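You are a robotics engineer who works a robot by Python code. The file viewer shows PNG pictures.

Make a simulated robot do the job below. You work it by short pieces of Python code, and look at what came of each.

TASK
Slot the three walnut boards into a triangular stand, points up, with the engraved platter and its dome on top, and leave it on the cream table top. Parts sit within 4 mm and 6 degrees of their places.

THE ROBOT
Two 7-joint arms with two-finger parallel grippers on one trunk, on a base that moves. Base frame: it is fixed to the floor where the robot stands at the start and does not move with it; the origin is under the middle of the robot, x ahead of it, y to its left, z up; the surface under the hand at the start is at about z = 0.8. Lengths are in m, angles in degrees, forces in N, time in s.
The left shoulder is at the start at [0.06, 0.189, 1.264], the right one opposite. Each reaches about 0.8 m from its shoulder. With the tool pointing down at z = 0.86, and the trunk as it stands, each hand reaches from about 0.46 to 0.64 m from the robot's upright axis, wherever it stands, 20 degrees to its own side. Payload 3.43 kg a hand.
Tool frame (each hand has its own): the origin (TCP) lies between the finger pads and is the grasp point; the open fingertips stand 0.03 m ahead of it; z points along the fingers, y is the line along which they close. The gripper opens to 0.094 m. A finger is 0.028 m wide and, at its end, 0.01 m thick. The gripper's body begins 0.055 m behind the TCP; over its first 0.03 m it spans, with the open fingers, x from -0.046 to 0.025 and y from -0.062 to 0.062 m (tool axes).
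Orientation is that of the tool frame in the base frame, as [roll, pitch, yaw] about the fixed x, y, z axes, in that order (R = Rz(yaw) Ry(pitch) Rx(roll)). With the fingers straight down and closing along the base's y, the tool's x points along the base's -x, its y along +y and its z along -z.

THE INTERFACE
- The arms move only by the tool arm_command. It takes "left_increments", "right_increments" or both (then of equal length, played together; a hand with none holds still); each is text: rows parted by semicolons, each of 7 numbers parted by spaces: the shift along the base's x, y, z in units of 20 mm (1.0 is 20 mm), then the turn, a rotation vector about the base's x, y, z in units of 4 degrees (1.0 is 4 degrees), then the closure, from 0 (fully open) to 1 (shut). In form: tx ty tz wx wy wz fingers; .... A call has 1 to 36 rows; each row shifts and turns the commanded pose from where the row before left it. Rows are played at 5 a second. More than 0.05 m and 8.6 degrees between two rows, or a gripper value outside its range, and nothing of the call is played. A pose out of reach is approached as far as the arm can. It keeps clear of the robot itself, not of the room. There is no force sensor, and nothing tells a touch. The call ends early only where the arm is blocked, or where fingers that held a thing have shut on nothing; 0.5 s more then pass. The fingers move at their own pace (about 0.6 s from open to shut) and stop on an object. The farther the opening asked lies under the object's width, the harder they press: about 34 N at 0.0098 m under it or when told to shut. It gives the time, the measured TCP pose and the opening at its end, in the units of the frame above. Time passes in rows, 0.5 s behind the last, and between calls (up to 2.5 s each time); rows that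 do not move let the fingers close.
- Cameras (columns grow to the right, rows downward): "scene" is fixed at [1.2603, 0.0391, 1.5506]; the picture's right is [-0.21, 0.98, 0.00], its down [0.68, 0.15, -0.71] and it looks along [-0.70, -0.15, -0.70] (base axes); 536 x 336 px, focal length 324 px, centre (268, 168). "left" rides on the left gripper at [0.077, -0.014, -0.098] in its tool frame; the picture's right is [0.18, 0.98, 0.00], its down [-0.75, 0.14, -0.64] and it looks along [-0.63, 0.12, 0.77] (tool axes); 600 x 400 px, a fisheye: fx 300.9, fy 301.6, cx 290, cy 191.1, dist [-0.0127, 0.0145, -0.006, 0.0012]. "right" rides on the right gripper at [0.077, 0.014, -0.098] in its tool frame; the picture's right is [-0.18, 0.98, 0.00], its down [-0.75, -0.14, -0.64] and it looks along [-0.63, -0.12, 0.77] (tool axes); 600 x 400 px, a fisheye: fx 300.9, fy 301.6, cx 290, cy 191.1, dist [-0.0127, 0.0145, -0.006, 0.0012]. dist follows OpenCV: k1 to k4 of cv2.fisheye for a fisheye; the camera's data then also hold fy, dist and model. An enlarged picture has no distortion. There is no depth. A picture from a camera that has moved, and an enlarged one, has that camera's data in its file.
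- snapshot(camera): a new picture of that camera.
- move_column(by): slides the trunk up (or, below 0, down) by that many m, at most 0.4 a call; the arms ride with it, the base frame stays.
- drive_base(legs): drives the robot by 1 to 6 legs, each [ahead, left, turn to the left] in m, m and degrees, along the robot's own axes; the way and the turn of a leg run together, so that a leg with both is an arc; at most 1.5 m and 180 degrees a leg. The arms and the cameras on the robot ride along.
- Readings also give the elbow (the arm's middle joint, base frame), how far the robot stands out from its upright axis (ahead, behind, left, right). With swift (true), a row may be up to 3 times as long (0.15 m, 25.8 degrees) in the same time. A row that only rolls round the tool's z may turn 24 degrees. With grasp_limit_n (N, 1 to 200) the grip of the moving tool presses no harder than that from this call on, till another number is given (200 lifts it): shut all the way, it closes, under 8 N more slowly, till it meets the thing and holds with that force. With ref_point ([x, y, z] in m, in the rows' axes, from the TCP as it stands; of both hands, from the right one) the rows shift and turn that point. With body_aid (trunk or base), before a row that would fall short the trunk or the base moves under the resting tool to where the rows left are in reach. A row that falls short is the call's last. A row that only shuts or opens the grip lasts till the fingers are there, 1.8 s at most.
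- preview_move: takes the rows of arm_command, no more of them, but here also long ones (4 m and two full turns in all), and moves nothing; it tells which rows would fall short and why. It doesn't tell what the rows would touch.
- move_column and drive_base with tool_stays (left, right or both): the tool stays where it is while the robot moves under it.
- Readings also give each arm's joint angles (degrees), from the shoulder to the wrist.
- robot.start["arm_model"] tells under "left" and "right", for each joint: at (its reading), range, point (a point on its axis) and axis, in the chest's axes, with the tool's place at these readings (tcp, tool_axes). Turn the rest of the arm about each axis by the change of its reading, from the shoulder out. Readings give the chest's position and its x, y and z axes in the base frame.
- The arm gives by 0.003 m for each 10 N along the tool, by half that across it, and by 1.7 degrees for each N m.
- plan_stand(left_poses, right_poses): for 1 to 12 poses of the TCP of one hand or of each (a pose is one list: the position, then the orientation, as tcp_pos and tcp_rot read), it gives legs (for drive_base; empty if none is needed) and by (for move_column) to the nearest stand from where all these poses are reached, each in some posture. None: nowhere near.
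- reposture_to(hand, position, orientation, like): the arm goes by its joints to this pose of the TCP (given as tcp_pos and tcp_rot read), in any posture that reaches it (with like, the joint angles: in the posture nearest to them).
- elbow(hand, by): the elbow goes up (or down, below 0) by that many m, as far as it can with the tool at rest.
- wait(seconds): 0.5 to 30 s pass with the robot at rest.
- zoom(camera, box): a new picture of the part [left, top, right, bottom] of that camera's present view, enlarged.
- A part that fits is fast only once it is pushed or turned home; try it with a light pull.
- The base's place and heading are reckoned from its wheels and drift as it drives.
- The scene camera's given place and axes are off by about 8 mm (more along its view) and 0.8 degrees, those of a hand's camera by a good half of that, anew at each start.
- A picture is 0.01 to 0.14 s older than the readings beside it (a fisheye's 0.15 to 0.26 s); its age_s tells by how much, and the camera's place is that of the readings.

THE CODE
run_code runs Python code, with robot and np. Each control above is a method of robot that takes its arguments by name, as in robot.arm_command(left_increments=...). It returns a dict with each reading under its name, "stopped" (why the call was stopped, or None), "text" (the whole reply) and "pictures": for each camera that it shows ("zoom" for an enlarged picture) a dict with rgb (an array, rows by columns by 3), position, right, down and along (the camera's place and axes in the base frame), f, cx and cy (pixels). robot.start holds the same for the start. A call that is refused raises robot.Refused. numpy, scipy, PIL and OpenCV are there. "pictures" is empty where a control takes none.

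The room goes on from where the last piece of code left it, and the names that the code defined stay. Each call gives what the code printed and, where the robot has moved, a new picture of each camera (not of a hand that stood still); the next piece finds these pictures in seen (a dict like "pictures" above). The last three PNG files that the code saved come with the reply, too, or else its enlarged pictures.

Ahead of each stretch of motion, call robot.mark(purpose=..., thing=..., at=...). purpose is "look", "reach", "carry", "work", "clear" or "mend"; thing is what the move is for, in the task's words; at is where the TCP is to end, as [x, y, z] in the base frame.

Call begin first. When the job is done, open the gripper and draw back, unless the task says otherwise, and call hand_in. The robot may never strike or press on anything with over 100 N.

Request:
begin()

```text
The code runs in /workdir/runs/start0.
clock: 0.0
left_tcp_pos: [0.4097, -0.0587, 1.0769]
left_tcp_rot: [179.9, -0.1, 179.9]
left_finger_gap: 0.0941
left_joint angles: [-35.3, 32.8, 17.4, 90.9, 0.0, 38.8, 35.3]
left_elbow: [0.2467, 0.0537, 1.4746]
right_tcp_pos: [0.2612, -0.3995, 1.1029]
right_tcp_rot: [180.0, -0.1, -179.9]
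right_finger_gap: 0.094
right_joint angles: [46.3, 11.8, 18.8, 124.5, 0.0, 25.0, -46.3]
right_elbow: [0.1599, -0.2919, 1.5391]
trunk travel left (down, up): [-0.836, 0.154]
robot x, y, heading: [0.003, 0.0051, 0.1]
stands out: [0.465, 0.23, 0.279, 0.461]
chest position: [0.0019, -0.0001, 1.2641]
chest axes: [[1.0, 0.0, -0.0011], [0.0, 1.0, 0.0013], [0.0011, -0.0013, 1.0]]
at 0 s; pictures: scene, right, left
```

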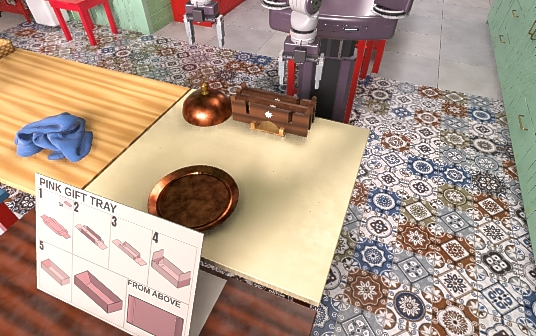

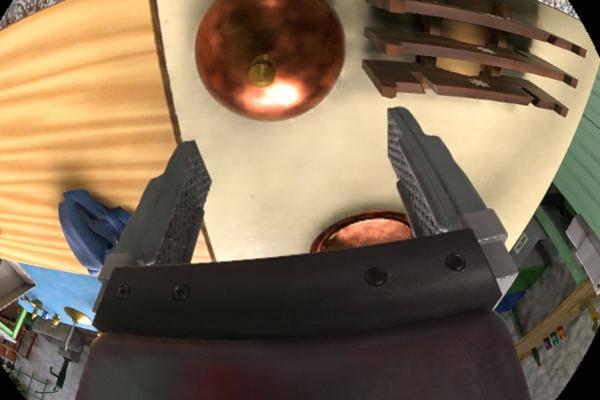

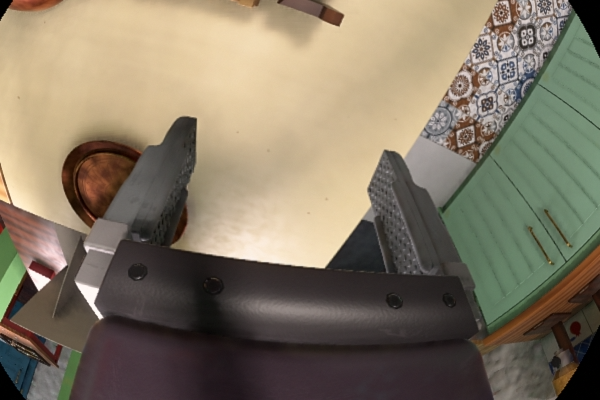

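```python
from PIL import Image
import cv2
print(robot.start.keys())
print(robot.start['text'])
print(robot.start['arm_model'])
for k,v in robot.start['pictures'].items():
    print(k,{a:b for a,b in v.items() if a!='rgb'})
def zoom(cam,box,name=None):
    r=robot.zoom(camera=cam,box=box)
    p=r['pictures']['zoom']
    if name: Image.fromarray(p['rgb']).save(name)
    return p
z1=zoom('scene',[220,70,330,150],'z1.png')
print({a:b for a,b in z1.items() if a!='rgb'}, z1['rgb'].shape)
z2=zoom('right',[350,0,600,150],'z2.png')
z3=zoom('scene',[130,70,380,260],'z3.png')
```

```text
dict_keys(['stopped', 'text', 'clock', 'left_tcp_pos', 'left_tcp_rot', 'left_finger_gap', 'left_joint angles', 'left_elbow', 'right_tcp_pos', 'right_tcp_rot', 'right_finger_gap', 'right_joint angles', 'right_elbow', 'trunk travel left (down, up)', 'robot x, y, heading', 'stands out', 'chest position', 'chest axes', 'pictures', 'arm_model'])
clock: 0.0
left_tcp_pos: [0.4097, -0.0587, 1.0769]
left_tcp_rot: [179.9, -0.1, 179.9]
left_finger_gap: 0.0941
left_joint angles: [-35.3, 32.8, 17.4, 90.9, 0.0, 38.8, 35.3]
left_elbow: [0.2467, 0.0537, 1.4746]
right_tcp_pos: [0.2612, -0.3995, 1.1029]
right_tcp_rot: [180.0, -0.1, -179.9]
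right_finger_gap: 0.094
right_joint angles: [46.3, 11.8, 18.8, 124.5, 0.0, 25.0, -46.3]
right_elbow: [0.1599, -0.2919, 1.5391]
trunk travel left (down, up): [-0.836, 0.154]
robot x, y, heading: [0.003, 0.0051, 0.1]
stands out: [0.465, 0.23, 0.279, 0.461]
chest position: [0.0019, -0.0001, 1.2641]
chest axes: [[1.0, 0.0, -0.0011], [0.0, 1.0, 0.0013], [0.0011, -0.0013, 1.0]]
{'left': {'at': [-35.28, 32.85, 17.41, 90.9, 0.01, 38.83, 35.27], 'range': [[-129.0, 129.0], [-18.0, 155.0], [-26.0, 95.0], [2.0, 147.0], [-164.0, 164.0], [-115.0, 55.0], [-172.0, 172.0]], 'point': [[0.0587, 0.1904, -0.0998], [0.0585, 0.1905, 0.0002], [0.1287, 0.141, 0.1337], [0.2464, 0.0578, 0.2088], [0.3128, 0.0107, 0.1633], [0.4071, -0.0561, 0.0202], [0.4072, -0.0562, -0.0498]], 'axis': [[-0.0011, 0.0013, 1.0], [0.5776, 0.8163, -0.0004], [0.5776, 0.8163, -0.0004], [0.5776, 0.8163, -0.0004], [-0.5129, 0.3633, 0.7778], [0.5775, 0.8164, -0.0006], [-0.0013, 0.0016, 1.0]], 'slides': [False, False, False, False, False, False, False], 'tcp': [0.4074, -0.0564, -0.1848], 'tool_axes': [[-1.0, 0.0, -0.0013], [0.0, 1.0, -0.0016], [0.0013, -0.0016, -1.0]]}, 'right': {'at': [46.27, 11.77, 18.77, 124.46, -0.02, 24.97, -46.25], 'range': [[-129.0, 129.0], [-18.0, 155.0], [-26.0, 95.0], [2.0, 147.0], [-164.0, 164.0], [-115.0, 55.0], [-172.0, 172.0]], 'point': [[0.0587, -0.1873, -0.0993], [0.0585, -0.1871, 0.0007], [0.0808, -0.2103, 0.1562], [0.157, -0.29, 0.2755], [0.2041, -0.3393, 0.2119], [0.258, -0.3957, 0.0453], [0.2581, -0.3958, -0.0247]], 'axis': [[0.0011, -0.0013, -1.0], [0.7226, 0.6913, -0.0001], [0.7226, 0.6913, -0.0001], [0.7226, 0.6913, -0.0001], [0.2932, -0.3066, -0.9055], [0.7224, 0.6915, -0.0003], [0.0014, -0.0018, -1.0]], 'slides': [False, False, False, False, False, False, False], 'tcp': [0.2583, -0.396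, -0.1597], 'tool_axes': [[-1.0, -0.0001, -0.0014], [-0.0001, 1.0, -0.0018], [0.0014, -0.0018, -1.0]]}}
scene {'position': array([1.2603, 0.0391, 1.5506]), 'right': array([-0.21  ,  0.9777,  0.    ]), 'down': array([ 0.684 ,  0.1469, -0.7146]), 'along': array([-0.6987, -0.15  , -0.6995]), 'f': 324.5, 'cx': 268.0, 'cy': 168.0, 'age_s': 0.105}
right {'position': array([ 0.1841, -0.3848,  1.2003]), 'right': array([1.828e-01, 9.831e-01, 9.000e-04]), 'down': array([ 0.7532, -0.1406,  0.6426]), 'along': array([ 0.6319, -0.1168, -0.7663]), 'f': 300.9, 'cx': 290.0, 'cy': 191.1, 'fy': 301.6, 'dist': array([-0.0127,  0.0145, -0.006 ,  0.0012]), 'model': 'fisheye', 'age_s': 0.237}
left {'position': array([ 0.3327, -0.0741,  1.1752]), 'right': array([-1.828e-01,  9.832e-01, -1.000e-04]), 'down': array([0.7543, 0.1402, 0.6414]), 'along': array([ 0.6306,  0.1171, -0.7672]), 'f': 300.9, 'cx': 290.0, 'cy': 191.1, 'fy': 301.6, 'dist': array([-0.0127,  0.0145, -0.006 ,  0.0012]), 'model': 'fisheye', 'age_s': 0.218}
{'position': array([1.2603, 0.0391, 1.5506]), 'right': array([-0.21  ,  0.9777,  0.    ]), 'down': array([ 0.684 ,  0.1469, -0.7146]), 'along': array([-0.6987, -0.15  , -0.6995]), 'f': 1363.0, 'cx': 238.6, 'cy': 411.6, 'age_s': 0.105} (336, 536, 3)
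at 0 s; pictures: z1.png, z2.png, z3.png
```

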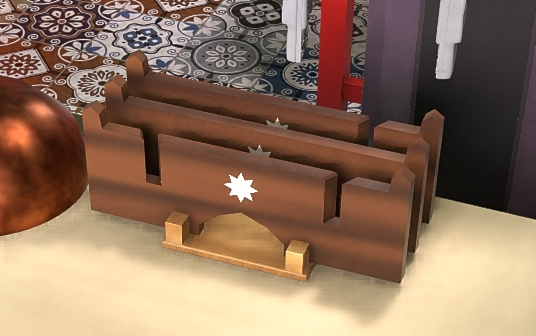

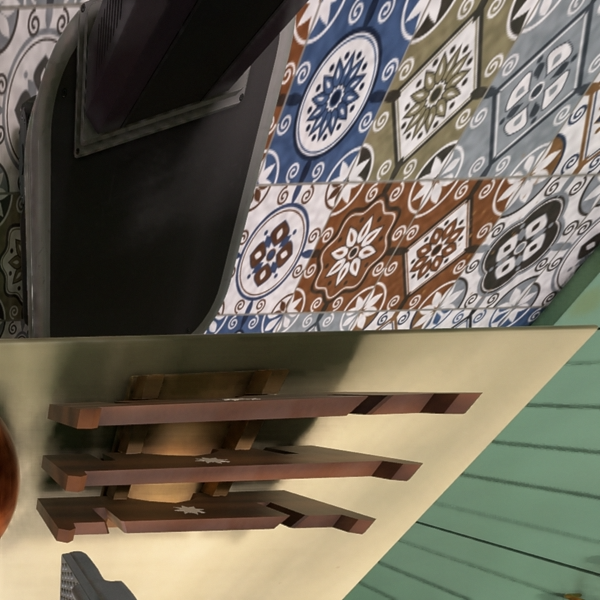

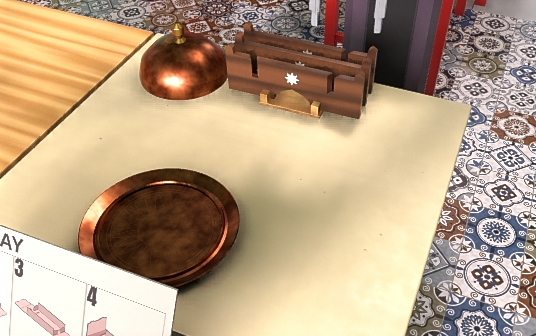

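```python
za=zoom('scene',[225,80,285,135],'z1.png')
zb=zoom('scene',[270,85,330,140],'z2.png')
zc=zoom('scene',[20,165,220,336],'z3.png')
for z in (za,zb): print({a:b for a,b in z.items() if a!='rgb'})
```

```text
{'position': array([1.2603, 0.0391, 1.5506]), 'right': array([-0.21  ,  0.9777,  0.    ]), 'down': array([ 0.684 ,  0.1469, -0.7146]), 'along': array([-0.6987, -0.15  , -0.6995]), 'f': 1982.5, 'cx': 347.4, 'cy': 537.6, 'age_s': 0.105}
{'position': array([1.2603, 0.0391, 1.5506]), 'right': array([-0.21  ,  0.9777,  0.    ]), 'down': array([ 0.684 ,  0.1469, -0.7146]), 'along': array([-0.6987, -0.15  , -0.6995]), 'f': 1982.5, 'cx': 72.5, 'cy': 507.1, 'age_s': 0.105}
at 0 s; pictures: z1.png, z2.png, z3.png
```

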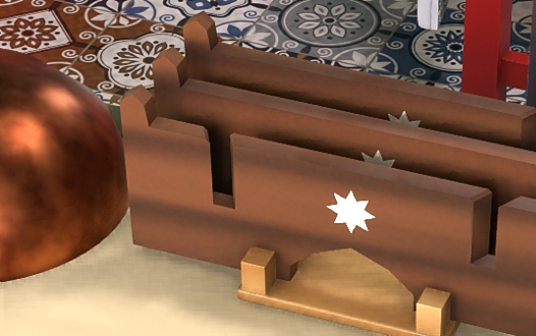

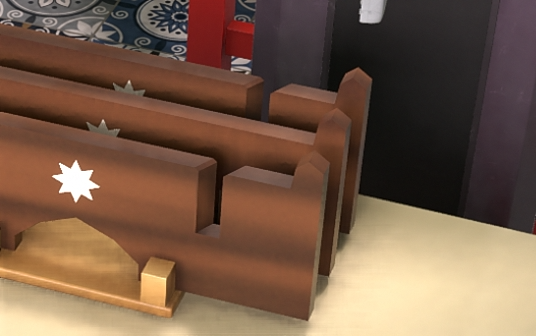

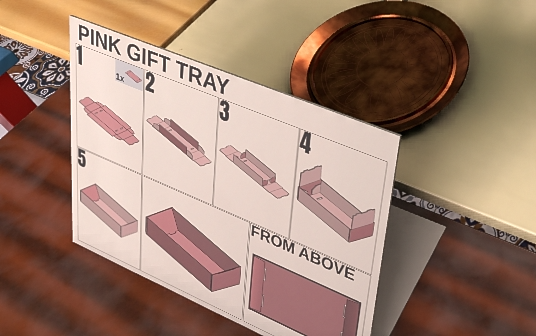

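```python
zr1=zoom('right',[350,0,480,110],'z1.png')
zr2=zoom('right',[470,0,600,125],'z2.png')
zl1=zoom('left',[200,0,360,60],'z3.png')
for z in (zr1,zr2,zl1): print({a:b for a,b in z.items() if a!='rgb'})
```

```text
{'position': array([ 0.1841, -0.3848,  1.2003]), 'right': array([1.828e-01, 9.831e-01, 9.000e-04]), 'down': array([ 0.7532, -0.1406,  0.6426]), 'along': array([ 0.6319, -0.1168, -0.7663]), 'f': 885.2, 'cx': -183.7, 'cy': 816.8, 'age_s': 0.237}
{'position': array([ 0.1841, -0.3848,  1.2003]), 'right': array([1.828e-01, 9.831e-01, 9.000e-04]), 'down': array([ 0.7532, -0.1406,  0.6426]), 'along': array([ 0.6319, -0.1168, -0.7663]), 'f': 317.6, 'cx': -81.4, 'cy': 681.0, 'age_s': 0.237}
{'position': array([ 0.3327, -0.0741,  1.1752]), 'right': array([-1.828e-01,  9.832e-01, -1.000e-04]), 'down': array([0.7543, 0.1402, 0.6414]), 'along': array([ 0.6306,  0.1171, -0.7672]), 'f': 939.1, 'cx': 339.7, 'cy': 878.2, 'age_s': 0.218}
at 0 s; pictures: z1.png, z2.png, z3.png
```

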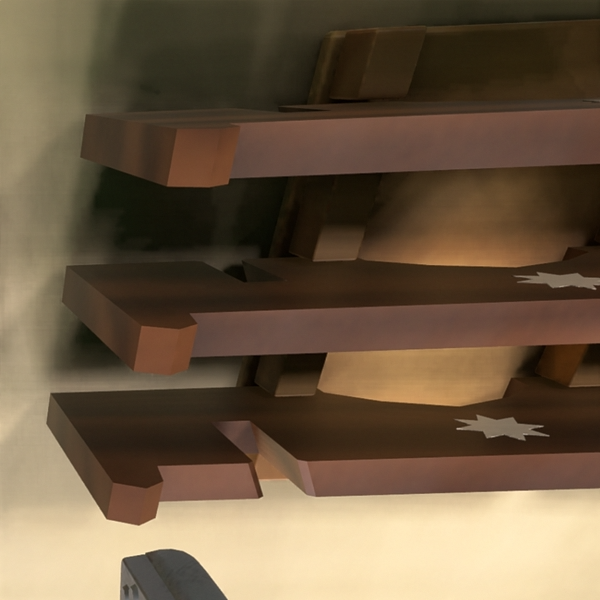

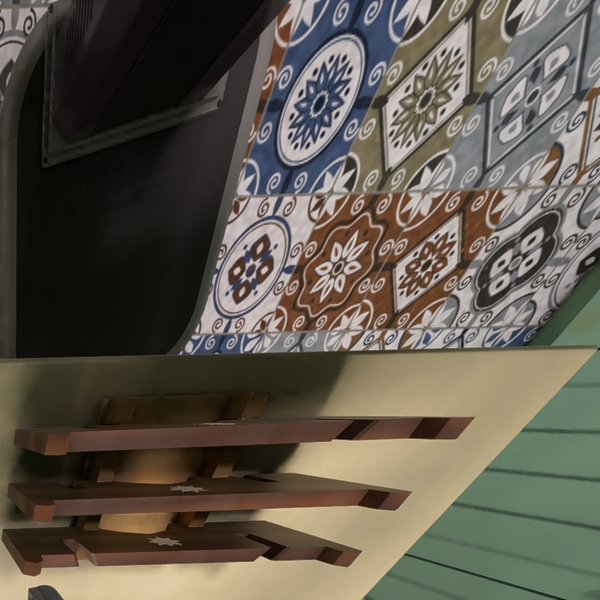

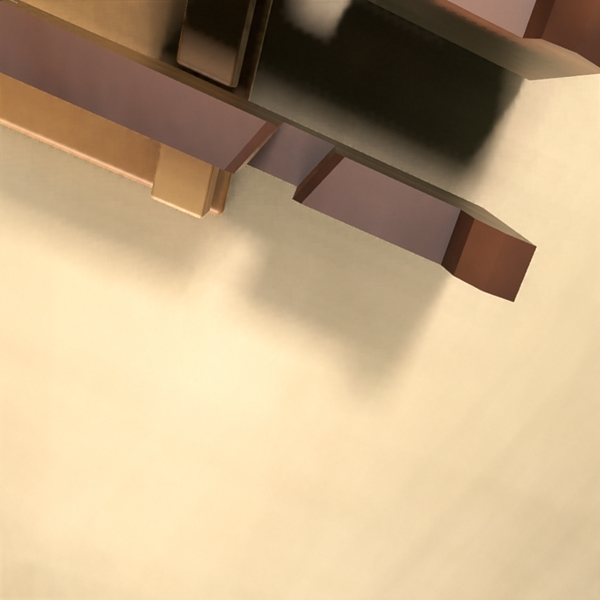

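```python
from scipy.spatial.transform import Rotation as Rot
from scipy.optimize import least_squares
np.set_printoptions(precision=4,suppress=True,linewidth=160)
def camR(p): return np.array([p['right'],p['down'],p['along']]).T
def ray(p,u,v):
    if 'dist' in p:
        K=np.array([[p['f'],0,p['cx']],[0,p['fy'],p['cy']],[0,0,1]])
        q=cv2.fisheye.undistortPoints(np.array([[[u,v]]],float),K,np.array(p['dist']))[0,0]
    else: q=[(u-p['cx'])/p['f'],(v-p['cy'])/p['f']]
    d=camR(p)@np.array([q[0],q[1],1]); return np.array(p['position']),d/np.linalg.norm(d)
def onz(p,u,v,z):
    o,d=ray(p,u,v); return o+d*(z-o[2])/d[2]
def proj(p,X):
    X=np.atleast_2d(X); c=(X-p['position'])@camR(p)
    if 'dist' in p:
        r=np.hypot(c[:,0],c[:,1]); th=np.arctan2(r,c[:,2]); k=p['dist']
        td=th*(1+k[0]*th**2+k[1]*th**4+k[2]*th**6+k[3]*th**8)
        return np.c_[p['f']*td*c[:,0]/r+p['cx'],p['fy']*td*c[:,1]/r+p['cy']]
    return np.c_[p['f']*c[:,0]/c[:,2]+p['cx'],p['f']*c[:,1]/c[:,2]+p['cy']]
def tri(*obs):
    A=np.zeros((3,3));b=np.zeros(3);rs=[]
    for p,u,v in obs:
        o,d=ray(p,u,v);M=np.eye(3)-np.outer(d,d);A+=M;b+=M@o;rs.append((o,M))
    X=np.linalg.solve(A,b); return X,[round(np.linalg.norm(M@(X-o))*1000,1) for o,M in rs]
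# front board: bottom corners on its +x face
print(onz(za,133,243,0.8),onz(zb,309,320,0.8))
# tips
print('A tip -y', tri((za,139,88),(zr1,142,506)))
print('A tip +y', tri((zb,315,153),(zl1,500,262)))
print('C tip -y', tri((za,170,52),(zr1,170,352)))
print('B tip -y', tri((za,200,14),(zr1,213,157)))
print('A corner +y front', tri((zb,326,173),(zl1,514,301)))
print('rack post', tri((zb,168,278),(zl1,202,217)))
for uv in [(370,127),(320,305),(193,88),(85,187)]:
    print(uv,onz(robot.start['pictures']['scene'],*uv,0.8))
zp=zoom('scene',[140,155,250,240],'z1.png')
zd=zoom('scene',[175,75,240,132],'z2.png')
zd2=zoom('right',[185,0,355,130],'z3.png')
```

```text
[ 0.2765 -0.312   0.8   ] [ 0.3242 -0.017   0.8   ]
A tip -y (array([ 0.301 , -0.2978,  0.9284]), [np.float64(6.6), np.float64(6.6)])
A tip +y (array([ 0.3527, -0.0284,  0.9358]), [np.float64(6.8), np.float64(6.8)])
C tip -y (array([ 0.2582, -0.2915,  0.9274]), [np.float64(7.1), np.float64(7.1)])
B tip -y (array([ 0.2146, -0.2845,  0.9288]), [np.float64(7.1), np.float64(7.1)])
A corner +y front (array([ 0.3599, -0.0214,  0.9285]), [np.float64(7.4), np.float64(7.4)])
rack post (array([ 0.3659, -0.1023,  0.8506]), [np.float64(5.3), np.float64(5.3)])
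(370, 127) [0.2116 0.2101 0.8   ]
(320, 305) [0.9278 0.0906 0.8   ]
(193, 88) [ 0.0859 -0.5521  0.8   ]
(85, 187) [ 0.7133 -0.6623  0.8   ]
at 0 s; pictures: z1.png, z2.png, z3.png
```

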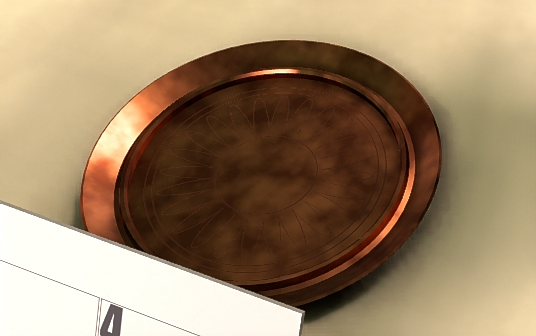

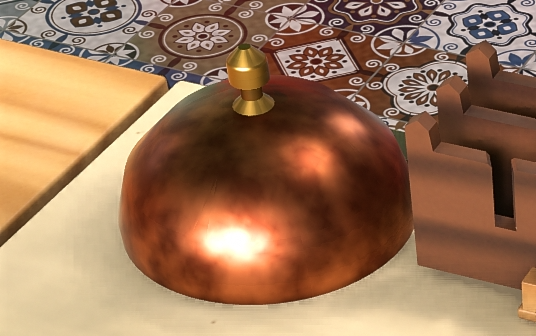

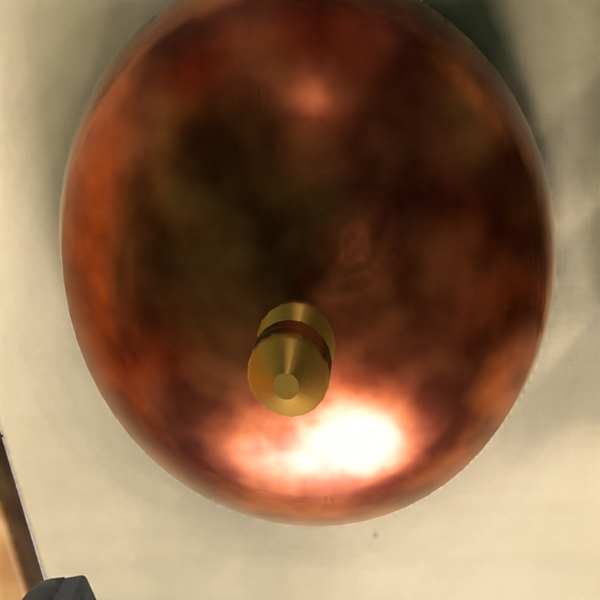

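```python
S0=robot.start['pictures']
def tiles(cam,x0,y0,x1,y1,w,h):
    out=[]
    for y in np.arange(y0,y1,h*0.9):
        for x in np.arange(x0,x1,w*0.9):
            W,H=(536,336) if cam=='scene' else (600,400)
            xx=int(min(x,W-w));yy=int(min(y,H-h))
            try: out.append(zoom(cam,[xx,yy,xx+w,yy+h]))
            except robot.Refused as e: print(e)
    return out
def render(ts,X,fix=None):
    # X: HxWx3 world points
    H,W,_=X.shape; out=np.zeros((H,W,3),np.uint8); best=np.full((H,W),-1.0)
    for p in ts:
        if fix: p=fix(p)
        c=(X.reshape(-1,3)-p['position'])@camR(p)
        uv=proj(p,X.reshape(-1,3)).reshape(H,W,2).astype(np.float32)
        h,w,_=p['rgb'].shape
        m=np.minimum(np.minimum(uv[...,0],w-1-uv[...,0]),np.minimum(uv[...,1],h-1-uv[...,1]))
        m[c[:,2].reshape(H,W)<=0]=-5
        im=cv2.remap(p['rgb'],uv[...,0]-0.5,uv[...,1]-0.5,cv2.INTER_LINEAR)
        k=(m>best)&(m>1); out[k]=im[k]; best[k]=m[k]
    return out
def ortho(ts,x0,x1,y0,y1,z,res,fix=None):
    xs=np.arange(x0,x1,res);ys=np.arange(y0,y1,res)
    Y,Xx=np.meshgrid(ys,xs)
    return render(ts,np.dstack([Xx,Y,np.full_like(Y,z)]),fix)
TS=tiles('scene',80,75,375,310,89,56)
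TR=tiles('right',150,0,580,270,100,100)
TL=tiles('left',0,0,500,270,100,100)
print(len(TS),len(TR),len(TL))
for n,t in zip('123',(TS,TR,TL)):
    Image.fromarray(ortho(t,0.08,0.98,-0.68,0.24,0.825,0.001)).save(f'z{n}.png')
```

```text
20 15 18
at 0 s; pictures: z1.png, z2.png, z3.png
```

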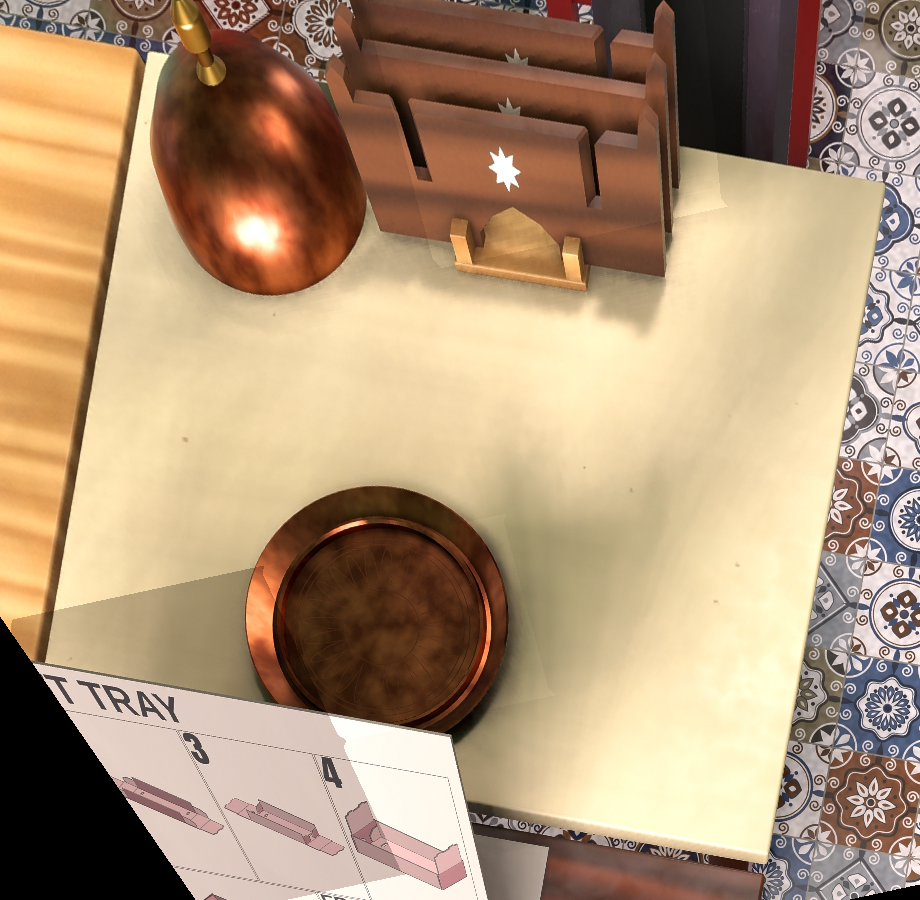

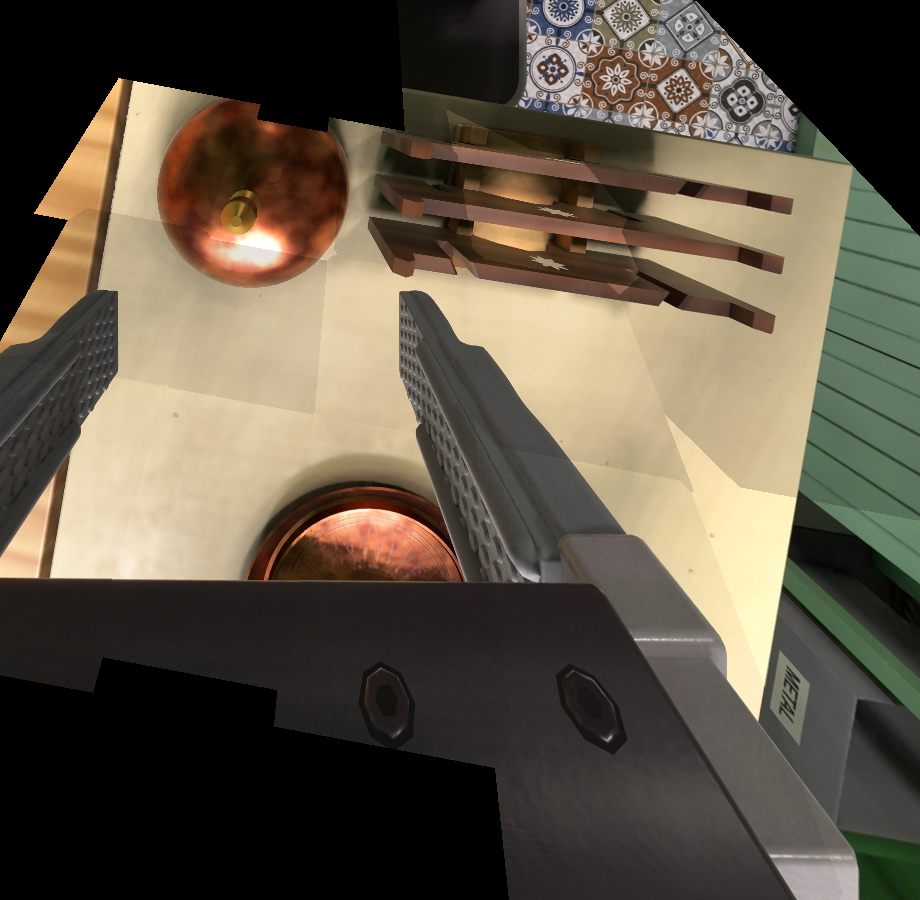

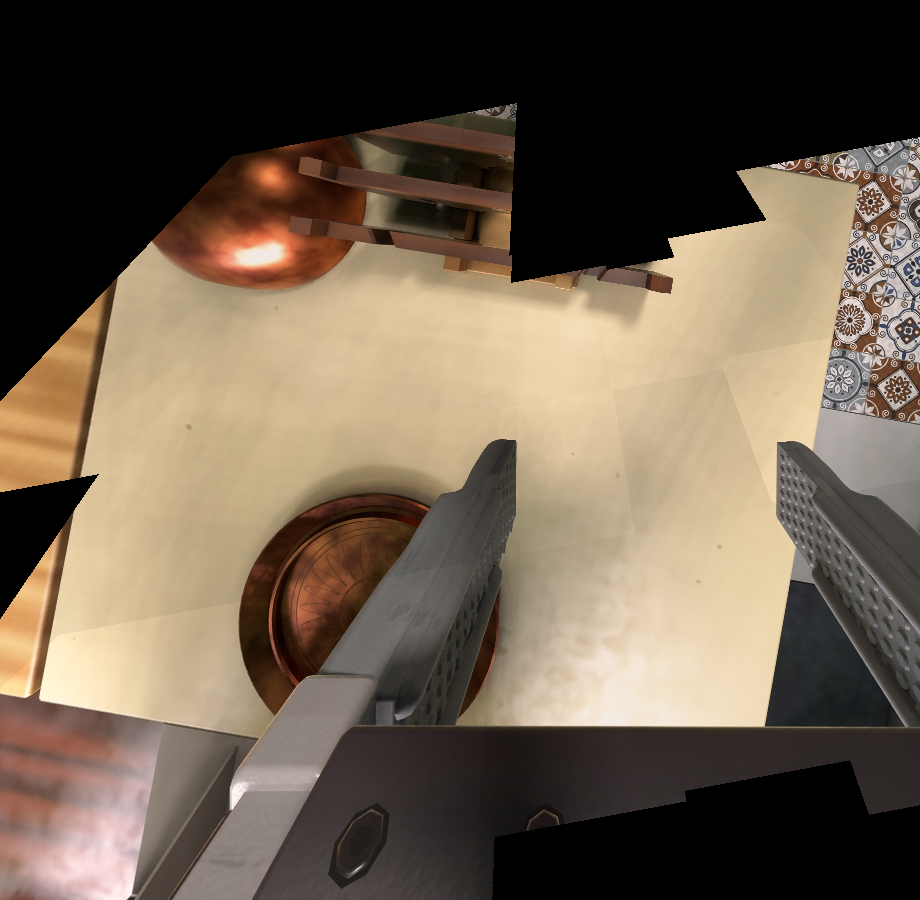

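```python
def bestpic(ts,X):
    b=None;bm=-1
    for p in ts:
        if (np.array(X)-p['position'])@p['along']<=0: continue
        u,v=proj(p,X)[0];h,w,_=p['rgb'].shape
        m=min(u,w-u,v,h-v)
        if m>bm: bm=m;b=p
    return b,bm
def speck(ts,X,rad=0.006):
    X=np.array(X,float);p,m=bestpic(ts,X)
    for it in range(2):
        im=ortho([p],X[0]-rad,X[0]+rad+1e-6,X[1]-rad,X[1]+rad+1e-6,X[2],0.0002).astype(float).sum(2)
        im=cv2.GaussianBlur(im,(0,0),2.0)
        n=im.shape[0];I,J=np.mgrid[:n,:im.shape[1]]
        A=np.c_[np.ones(I.size),I.ravel(),J.ravel()]
        d=(A@np.linalg.lstsq(A,im.ravel(),rcond=None)[0]).reshape(im.shape)-im
        w=np.clip(d-0.5*d.max(),0,None)
        nl,lab=cv2.connectedComponents((w>0).astype(np.uint8)); w*=lab==lab.flat[d.argmax()]
        X[0]+=-rad+0.0002*(w*I).sum()/w.sum();X[1]+=-rad+0.0002*(w*J).sum()/w.sum()
    return p,proj(p,X)[0],X,d.max()
sp={'scene':dict(s1=(274,314),s2=(185,439),s3=(584,467),s4=(631,490),s5=(737,565),s6=(716,601),s9=(797,402)),
'right':dict(s1=(261,296),s2=(175,415),s3=(561,441),s4=(608,463),s5=(712,535),s6=(690,570),s9=(770,379)),
'left':dict(s1=(276,308),s2=(188,427),s3=(573,453),s4=(617,475),s5=(719,547),s6=(698,581),s9=(776,393))}
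T0={'scene':TS+[za,zb,z1,zp,zd],'right':TR+[zr1,zr2,zd2],'left':TL+[zl1]}
OBS=[]
for c in sp:
    for k,(u,v) in sp[c].items():
        X0=[0.08+v/1000,-0.68+u/1000,0.825]
        p,uv,X,dm=speck(T0[c],X0)
        print(c,k,(X-X0)*1000,round(dm,1))
        OBS.append((c,p,k,uv))
# face-on views of front board
def planeview(ts,o,ex,ey,w,h,res,fix=None):
    U,V=np.meshgrid(np.arange(0,w,res),np.arange(0,h,res))
    return render(ts,np.array(o)+U[...,None]*np.array(ex)+V[...,None]*np.array(ey),fix)
zl2=zoom('left',[110,0,210,100],'z1.png')
zl3=zoom('left',[130,0,360,10],'z2.png')
zr3=zoom('right',[500,30,590,120],'z3.png')
```

```text
scene s1 [ 0.2575 -0.1966  0.    ] 97.8
scene s2 [-0.064  -0.1212  0.    ] 120.6
scene s3 [ 0.107 -0.049  0.   ] 110.8
scene s4 [-0.5192 -0.3425  0.    ] 84.4
scene s5 [-0.177 -0.122  0.   ] 112.2
scene s6 [-0.0517 -0.7979  0.    ] 112.5
scene s9 [ 1.2416 -0.836   0.    ] 37.1
right s1 [-0.6486 -0.8032  0.    ] 71.4
right s2 [-0.4444  0.1828  0.    ] 89.0
right s3 [ 4.3331 -3.6833  0.    ] 132.3
right s4 [-0.4014 -1.239   0.    ] 67.8
right s5 [ 0.3226 -0.605   0.    ] 124.9
right s6 [0.2262 0.1792 0.    ] 114.2
right s9 [ 0.1132 -1.3899  0.    ] 33.6
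left s1 [-0.4883 -0.0619  0.    ] 80.8
left s2 [-0.4955  0.4285  0.    ] 104.2
left s3 [ 0.205 -0.524  0.   ] 83.7
left s4 [-0.4514  0.1336  0.    ] 66.2
left s5 [-0.5168 -0.1848  0.    ] 101.6
left s6 [0.145  0.0466 0.    ] 91.0
left s9 [-0.4866 -0.435   0.    ] 39.0
at 0 s; pictures: z1.png, z2.png, z3.png
```

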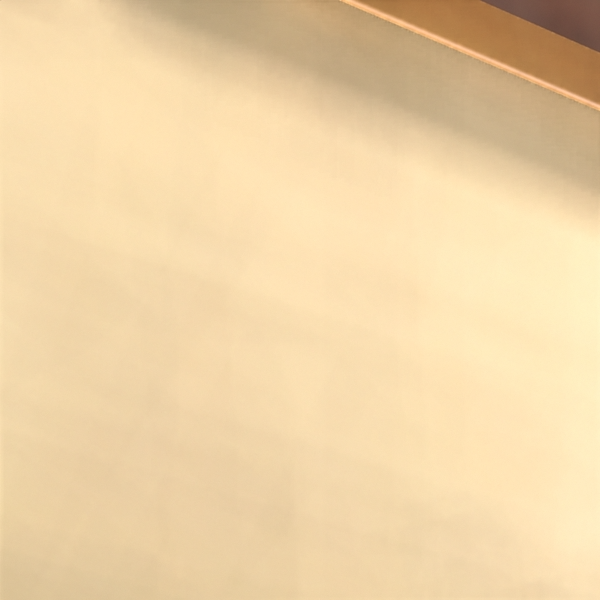

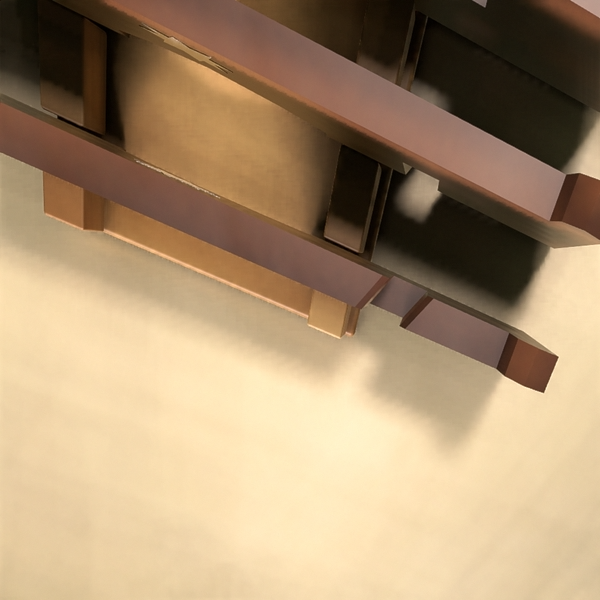

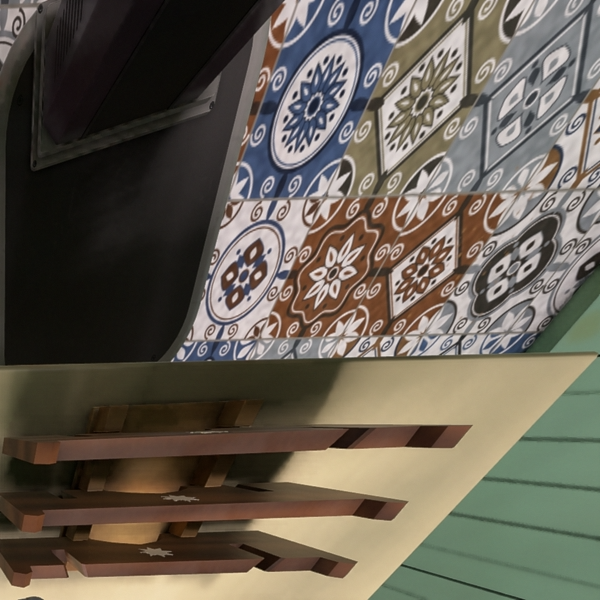

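```python
OBS=[o for o in OBS if not(o[0]=='right' and o[2]=='s3')]
p,uv,X,dm=speck(T0['right'],[0.08+.441,-0.68+.5615,0.825],0.003);print(X);OBS.append(('right',p,'s3',uv))
def zoomat(cam,X,half,base=None,name=None):
    base=base or robot.snapshot(camera=cam)['pictures'][cam]
    u,v=proj(base,X)[0]
    W,H=(536,336) if cam=='scene' else (600,400)
    hv=half*(336/536 if cam=='scene' else 1)
    box=[max(0,u-half),max(0,v-hv),min(W,u+half),min(H,max(v+hv,10))]
    return zoom(cam,[int(round(b)) for b in box],name)
zs1=zoom('scene',[228,88,268,125],'z1.png')
zs2=zoom('scene',[283,93,323,140],'z2.png')
zr4=zoom('right',[360,35,440,105],'z3.png')
T0['scene']+= [zs1,zs2]; T0['right']+=[zr4]; T0['left']+=[zl3]
```

```text
[ 0.5211 -0.119   0.825 ]
at 0 s; pictures: z1.png, z2.png, z3.png
```

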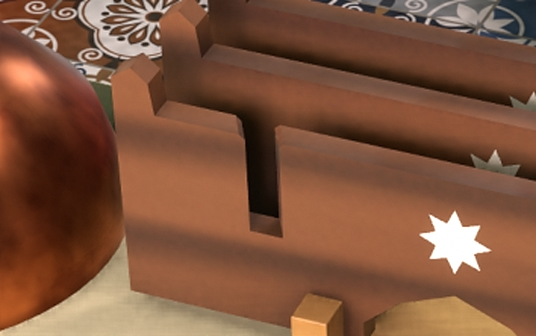

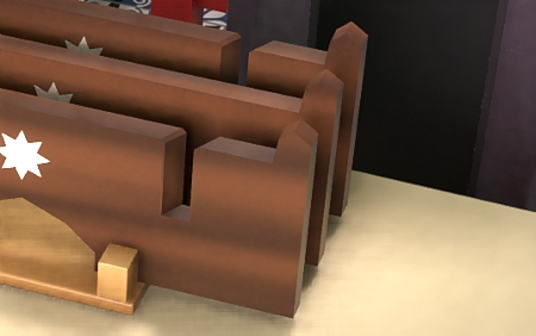

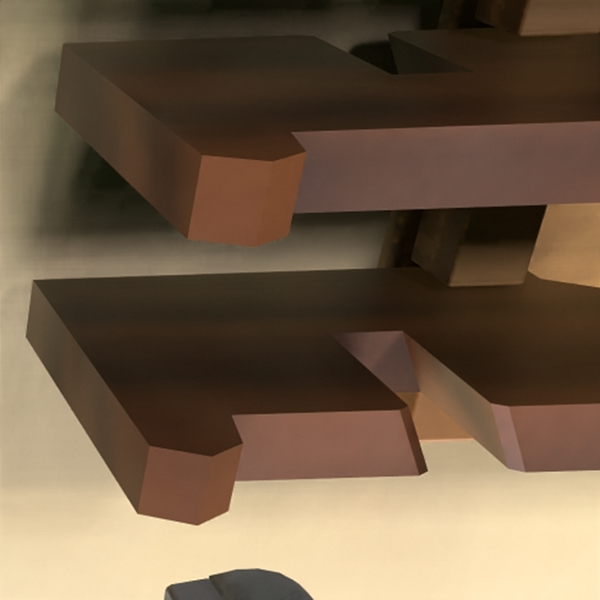

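```python
G=dict(L=0.284,T=0.014,H=0.08,Hs=0.09,Ht=0.1,w=0.017,a=0.087,sw=0.009,ch=0.002,cv=0.003,D=0.04,k=np.tan(np.radians(30)))
SL={'A':{-1:1,1:1},'B':{-1:-1,1:1},'C':{-1:-1,1:-1}}  # +1 top slot, -1 bottom slot
DIN={'A':1,'B':1,'C':1}
def vert(g,b,name,e,f,side=0):
    t=f*g['T']/2
    if name=='bot': return np.array([t,e*g['L']/2,0])
    if name=='sh': return np.array([t,e*g['L']/2,g['Hs']])
    if name=='tip': return np.array([t,e*(g['L']/2-g['w']/2),g['Ht']])
    if name=='ish': return np.array([t,e*(g['L']/2-g['w']),g['Hs']])
    if name=='root': return np.array([t,e*(g['L']/2-g['w']),g['H']])
    c=g['a']-DIN[b]*t*g['k']; top=SL[b][e]>0
    if name=='mouth': return np.array([t,e*(c+side*(g['sw']+g['ch'])),g['H'] if top else 0])
    if name=='cham': return np.array([t,e*(c+side*g['sw']),g['H']-g['cv'] if top else g['cv']])
    if name=='floor': return np.array([t,e*(c+side*g['sw']),g['H']-g['D'] if top else g['D']])
VO=[]
def add(c,p,b,lst):
    for key,uv in lst: VO.append((c,p,b,key,np.array(uv,float)))
add('right',zr4,'A',[(('bot',-1,-1),(33,280)),(('bot',-1,1),(26,336)),(('sh',-1,-1),(149,445)),(('sh',-1,1),(138,514)),(('tip',-1,-1),(210,456)),(('tip',-1,1),(198,525)),(('ish',-1,-1),(242,443)),(('ish',-1,1),(228,511)),(('root',-1,-1),(232,414)),(('floor',-1,-1,1),(332,333)),(('floor',-1,-1,-1),(403,331)),(('mouth',-1,-1,1),(400,409)),(('mouth',-1,1,1),(421,475)),(('mouth',-1,-1,-1),(508,406)),(('mouth',-1,1,-1),(526,471)),(('cham',-1,-1,1),(407,406)),(('cham',-1,-1,-1),(493,404))])
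add('right',zr4,'C',[(('bot',-1,-1),(63,43)),(('bot',-1,1),(54,108)),(('sh',-1,-1),(201,155)),(('sh',-1,1),(188,239)),(('tip',-1,-1),(271,161)),(('tip',-1,1),(256,247)),(('ish',-1,-1),(305,151)),(('root',-1,-1),(290,132))])
add('right',zr1,'B',[(('bot',-1,-1),(85,114)),(('bot',-1,1),(81,156)),(('sh',-1,-1),(176,128)),(('sh',-1,1),(167,186)),(('ish',-1,-1),(240,125)),(('ish',-1,1),(229,184))])
add('left',zl1,'A',[(('sh',1,-1),(536,246)),(('sh',1,1),(514,301)),(('root',1,1),(442,264)),(('root',1,-1),(461,210)),(('mouth',1,-1,1),(344,155)),(('mouth',1,1,1),(299,203)),(('mouth',1,1,-1),(226,171))])
add('scene',zs2,'A',[(('bot',1,1),(294,317)),(('sh',1,1),(311,146)),(('tip',1,-1),(300,120)),(('mouth',1,1,1),(199,148)),(('mouth',1,1,-1),(162,141)),(('floor',1,1,-1),(162,215)),(('floor',1,1,1),(190,221))])
add('scene',zs2,'C',[(('bot',1,1),(318,266)),(('tip',1,-1),(327,69))])
add('scene',zs2,'B',[(('bot',1,1),(341,216)),(('tip',1,-1),(351,22))])
add('scene',zs1,'A',[(('bot',-1,1),(131,289)),(('sh',-1,1),(110,78)),(('tip',-1,1),(130,65)),(('tip',-1,-1),(141,54)),(('root',-1,1),(154,115)),(('floor',-1,1,1),(250,231)),(('floor',-1,1,-1),(282,237))])
CAL={c:np.zeros(6) for c in ('scene','left','right')}
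def fixp(p,cal):
    R=camR(p);U,_,Vt=np.linalg.svd(R);R=U@Vt
    R2=R@Rot.from_rotvec(cal[3:]).as_matrix()
    q=dict(p);q['position']=np.array(p['position'])+R@cal[:3];q['right'],q['down'],q['along']=R2.T
    return q
def pose4(v):
    M=np.eye(4);M[:3,:3]=Rot.from_euler('z',v[3]).as_matrix();M[:3,3]=v[:3];return M
def ap(M,X): return np.asarray(X)@M[:3,:3].T+M[:3,3]
gk=list(G); sk=sorted(sp['scene'])
def unpack(x):
    cal={c:x[6*i:6*i+6] for i,c in enumerate(('scene','left','right'))}
    g=dict(zip(gk,x[18:18+len(gk)]));o=18+len(gk)
    zb_=x[o];zt=x[o+1];o+=2
    P={b:pose4([x[o+3*i],x[o+3*i+1],zb_,x[o+3*i+2]]) for i,b in enumerate('ABC')};o+=9
    S={k:np.array([x[o+2*i],x[o+2*i+1],zt]) for i,k in enumerate(sk)}
    return cal,g,P,S,zt
def res(x):
    cal,g,P,S,zt=unpack(x);r=[]
    for c,p,k,uv in OBS: r+=list((proj(fixp(p,cal[c]),S[k])[0]-uv)/(3 if k=='s9' else 1))
    for c,p,b,key,uv in VO: r+=list((proj(fixp(p,cal[c]),ap(P[b],vert(g,b,*key)))[0]-uv)/1.2)
    for c in cal:
        s=1 if c=='scene' else .55
        r+=list(cal[c][:3]/(np.array([.005,.005,.009])*s))+list(cal[c][3:]/(np.radians(.5)*s))
    return np.array(r)
x0=np.r_[np.zeros(18),[G[k] for k in gk],0.83,0.825,[.327,-.163,-.18,.24,-.15,-.18,.285,-.157,-.18],np.ravel([[0.08+sp['left'][k][1]/1000,-.68+sp['left'][k][0]/1000] for k in sk])]
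sol=least_squares(res,x0,x_scale=0.001,loss='soft_l1')
CAL,G,P0,SPK,ZT=unpack(sol.x)
sd=np.sqrt(np.diag(np.linalg.inv(sol.jac.T@sol.jac)))
print(np.round(res(sol.x),1))
for c in CAL: print(c,CAL[c][:3]*1000,np.degrees(CAL[c][3:]))
print({k:round(v*1000,2) for k,v in G.items()},ZT)
for b in P0: print(b,P0[b][:3,3],np.degrees(np.arctan2(P0[b][1,0],P0[b][0,0])))
print(sd*1000)
# slot of C on near face
for uv in [(394,75),(472,72)]:
    o,d=ray(fixp(zr4,CAL['right']),*uv);Mi=np.linalg.inv(P0['C']);o=ap(Mi,o);d=Mi[:3,:3]@d
    print(o+d*(-G['T']/2-o[0])/d[0])
print(vert(G,'C','floor',-1,-1,1),vert(G,'C','floor',-1,-1,-1))
```

```text
[ 0.4  0.1  0.5 -0.1 -0.3 -0.2 -0.3 -0.1  0.1  0.1 -0.   0.3  0.1 -0.  -0.   0.1 -0.5  0.2  0.1 -0.2 -0.1 -0.1  0.1 -0.1  0.1 -0.  -0.4  0.1  0.3  0.  -0.1
  0.2  0.   0.1  0.  -0.1 -0.1 -0.1 -0.1 -0.   0.3 -0.2  0.4 -0.5  0.1  0.1  0.8  0.2 -0.3 -1.   0.3  0.7 -1.5  0.3  7.1 -0.8  6.3 -0.9 -3.4  0.9 -2.   0.2
  0.4 -0.2  0.7  0.4 -0.3 -0.1 -0.3  0.1 -1.   0.5  2.3  0.2 -0.9 -0.4  0.3 -0.2  0.7  1.4  1.1 -0.3 -0.7 -0.6 -0.2  0.7 -2.3 -0.1  7.9 -0.3 -2.6  0.1 -0.2
 -0.7 -1.5  0.3 -0.3  0.5 -1.4 -0.2  3.3  0.6  1.9 -0.7 -0.2 -0.5 -0.8  0.   0.6  0.8  1.4 -0.1 -0.2  0.9  0.8 -0.2 -1.4 -1.  -0.5  0.4  0.3  1.5  1.6 -0.8
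 -0.2 -0.7 -0.4 -1.7 -0.2 -0.3 -0.2  0.  -0.  -0.3  0.6  0.3 -0.3  0.1  0.4 -0.  -0.3  0.3  0.4 -0.1 -0.9  2.7  0.9 -0.9 -1.2  0.9 -0.4 -0.8  0.5  0.5 -1.2
  0.5 -0.2 -0.7 -0.5 -0.2 -0.  -0.4 -1.   0.4  1.7 -0.3  0.6  0.2  0.1 -0.8 -1.5 -0.3]
scene [-6.0718  2.5113 -1.6552] [-0.3675 -0.2251 -0.1094]
left [-0.0784 -1.1263 -5.1511] [ 0.1155  0.4721 -0.0695]
right [1.7349 0.4326 0.3124] [-0.215  -0.4083 -0.0767]
{'L': np.float64(290.37), 'T': np.float64(11.9), 'H': np.float64(88.66), 'Hs': np.float64(102.22), 'Ht': np.float64(108.5), 'w': np.float64(17.18), 'a': np.float64(84.68), 'sw': np.float64(7.24), 'ch': np.float64(2.13), 'cv': np.float64(1.55), 'D': np.float64(44.33), 'k': np.float64(578.68)} 0.8043047823564129
A [ 0.3296 -0.1678  0.8127] -8.822924051464586
B [ 0.2413 -0.1545  0.8127] -8.856325057738726
C [ 0.2855 -0.161   0.8127] -8.842016514456724
[ 4.7609  4.769   7.143   3.9205  3.315   2.8921  2.2662  2.2031  3.8547  2.6028  3.0082  2.9218  2.7716  2.1909  3.7398  1.2802  2.5701  2.8525  2.0708
  0.1285  0.8843  0.9526  0.9844  0.2755  0.6094  0.1932  0.2195  0.4802  0.537  17.3337  4.4501  4.2207  2.8845  2.1641  3.8745  3.0273  2.2001  5.5086
  2.947   2.1749  5.0519  2.9773  2.8272  3.3105  3.3725  3.2493  2.3803  3.3474  2.5056  3.7138  2.9659  3.8452  2.9374  3.3709  3.1544]
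[-0.0059 -0.0954  0.0454]
[-0.0059 -0.0814  0.0453]
[-0.0059 -0.0954  0.0443] [-0.0059 -0.0809  0.0443]
at 0 s; pictures: none, as the robot has not moved
```

```python
zpl=zoom('left',[55,135,155,235],'z1.png')
zpr=zoom('right',[305,185,420,275],'z2.png')
zps=zoom('scene',[190,160,245,235],'z3.png')
T0['left'].append(zpl);T0['right'].append(zpr);T0['scene'].append(zps)
```

```text
at 0 s; pictures: z1.png, z2.png, z3.png
```

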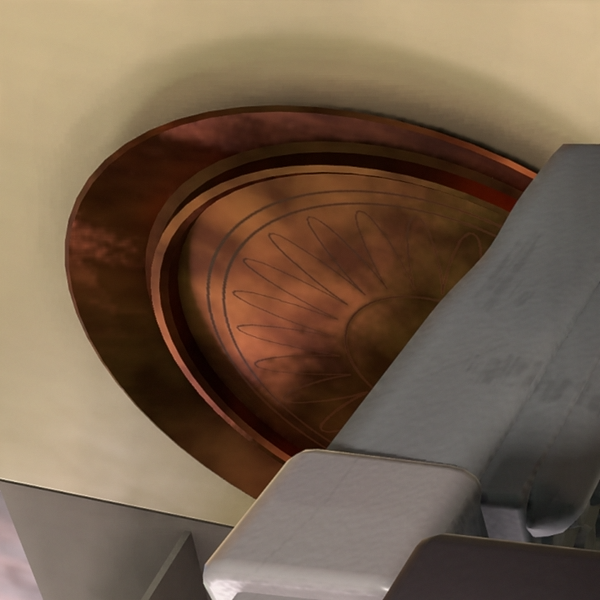

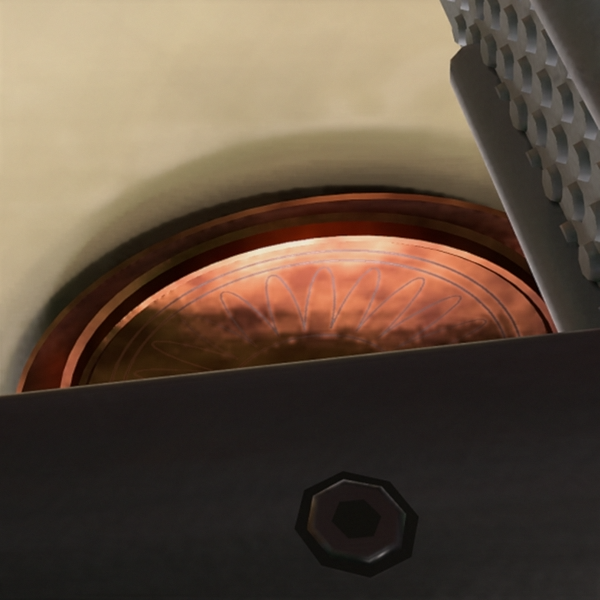

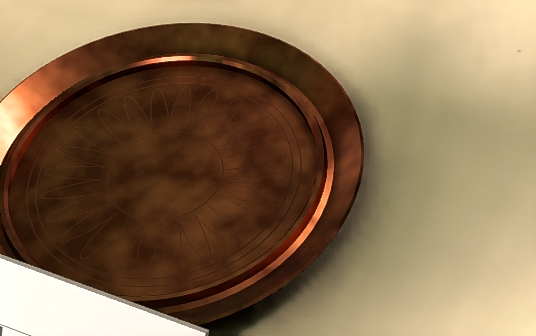

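```python
F=lambda c,p: fixp(p,CAL[c])
def circ(cx,cy,z,r,n=180,a0=0,a1=360):
    a=np.radians(np.linspace(a0,a1,n,endpoint=False));return np.c_[cx+r*np.cos(a),cy+r*np.sin(a),np.full(n,z)]
def fitcirc(obs,x0,fixc=None):
    def r(x):
        c=fixc if fixc is not None else x[2:4]
        return [np.linalg.norm(onz(F(cn,p),u,v,x[0])[:2]-c)-x[1] for cn,p,pts in obs for u,v in pts]
    s=least_squares(r,x0);return s.x,np.round(np.array(r(s.x))*1000,1)
outer=[('scene',zp,[(290,40),(441,155),(81,215),(200,61),(400,80),(400,252),(110,140)]),('left',zpl,[(265,106),(65,255),(150,130),(450,139),(200,463),(100,365)]),('right',zpr,[(370,193),(200,225),(50,336)])]
xo,ro=fitcirc(outer,[0.83,0.13,0.69,-0.31]);print(xo,ro)
def polar(c,p,cx,cy,z,r0=0.0,r1=0.14,res=0.0002,na=360):
    a=np.radians(np.arange(na)*360/na);r=np.arange(r0,r1,res);A,Rr=np.meshgrid(a,r)
    return render([F(c,p)],np.dstack([cx+Rr*np.cos(A),cy+Rr*np.sin(A),np.full_like(A,z)]))
gam=lambda im,g=0.55:(255*(im/255.)**g).astype(np.uint8)
Image.fromarray(gam(np.hstack([polar(c,p,xo[2],xo[3],xo[0],0.02,0.14,0.00015) for c,p in (('scene',zp),('left',zpl),('right',zpr))]))).save('z1.png')
Image.fromarray(gam(zpl['rgb'])).resize((1200,1200),Image.BICUBIC).save('z2.png')
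Image.fromarray(gam(zp['rgb'][20:320,60:460])).resize((1200,900),Image.BICUBIC).save('z3.png')
```

```text
[ 0.8184  0.1321  0.7086 -0.3116] [ 2.3 -0.8  0.1 -1.8 -3.2  1.2 -8.4  1.3  2.1  1.9 -0.6  2.   3.8  0.9  1.1 -1.9]
at 0 s; pictures: z1.png, z2.png, z3.png
```

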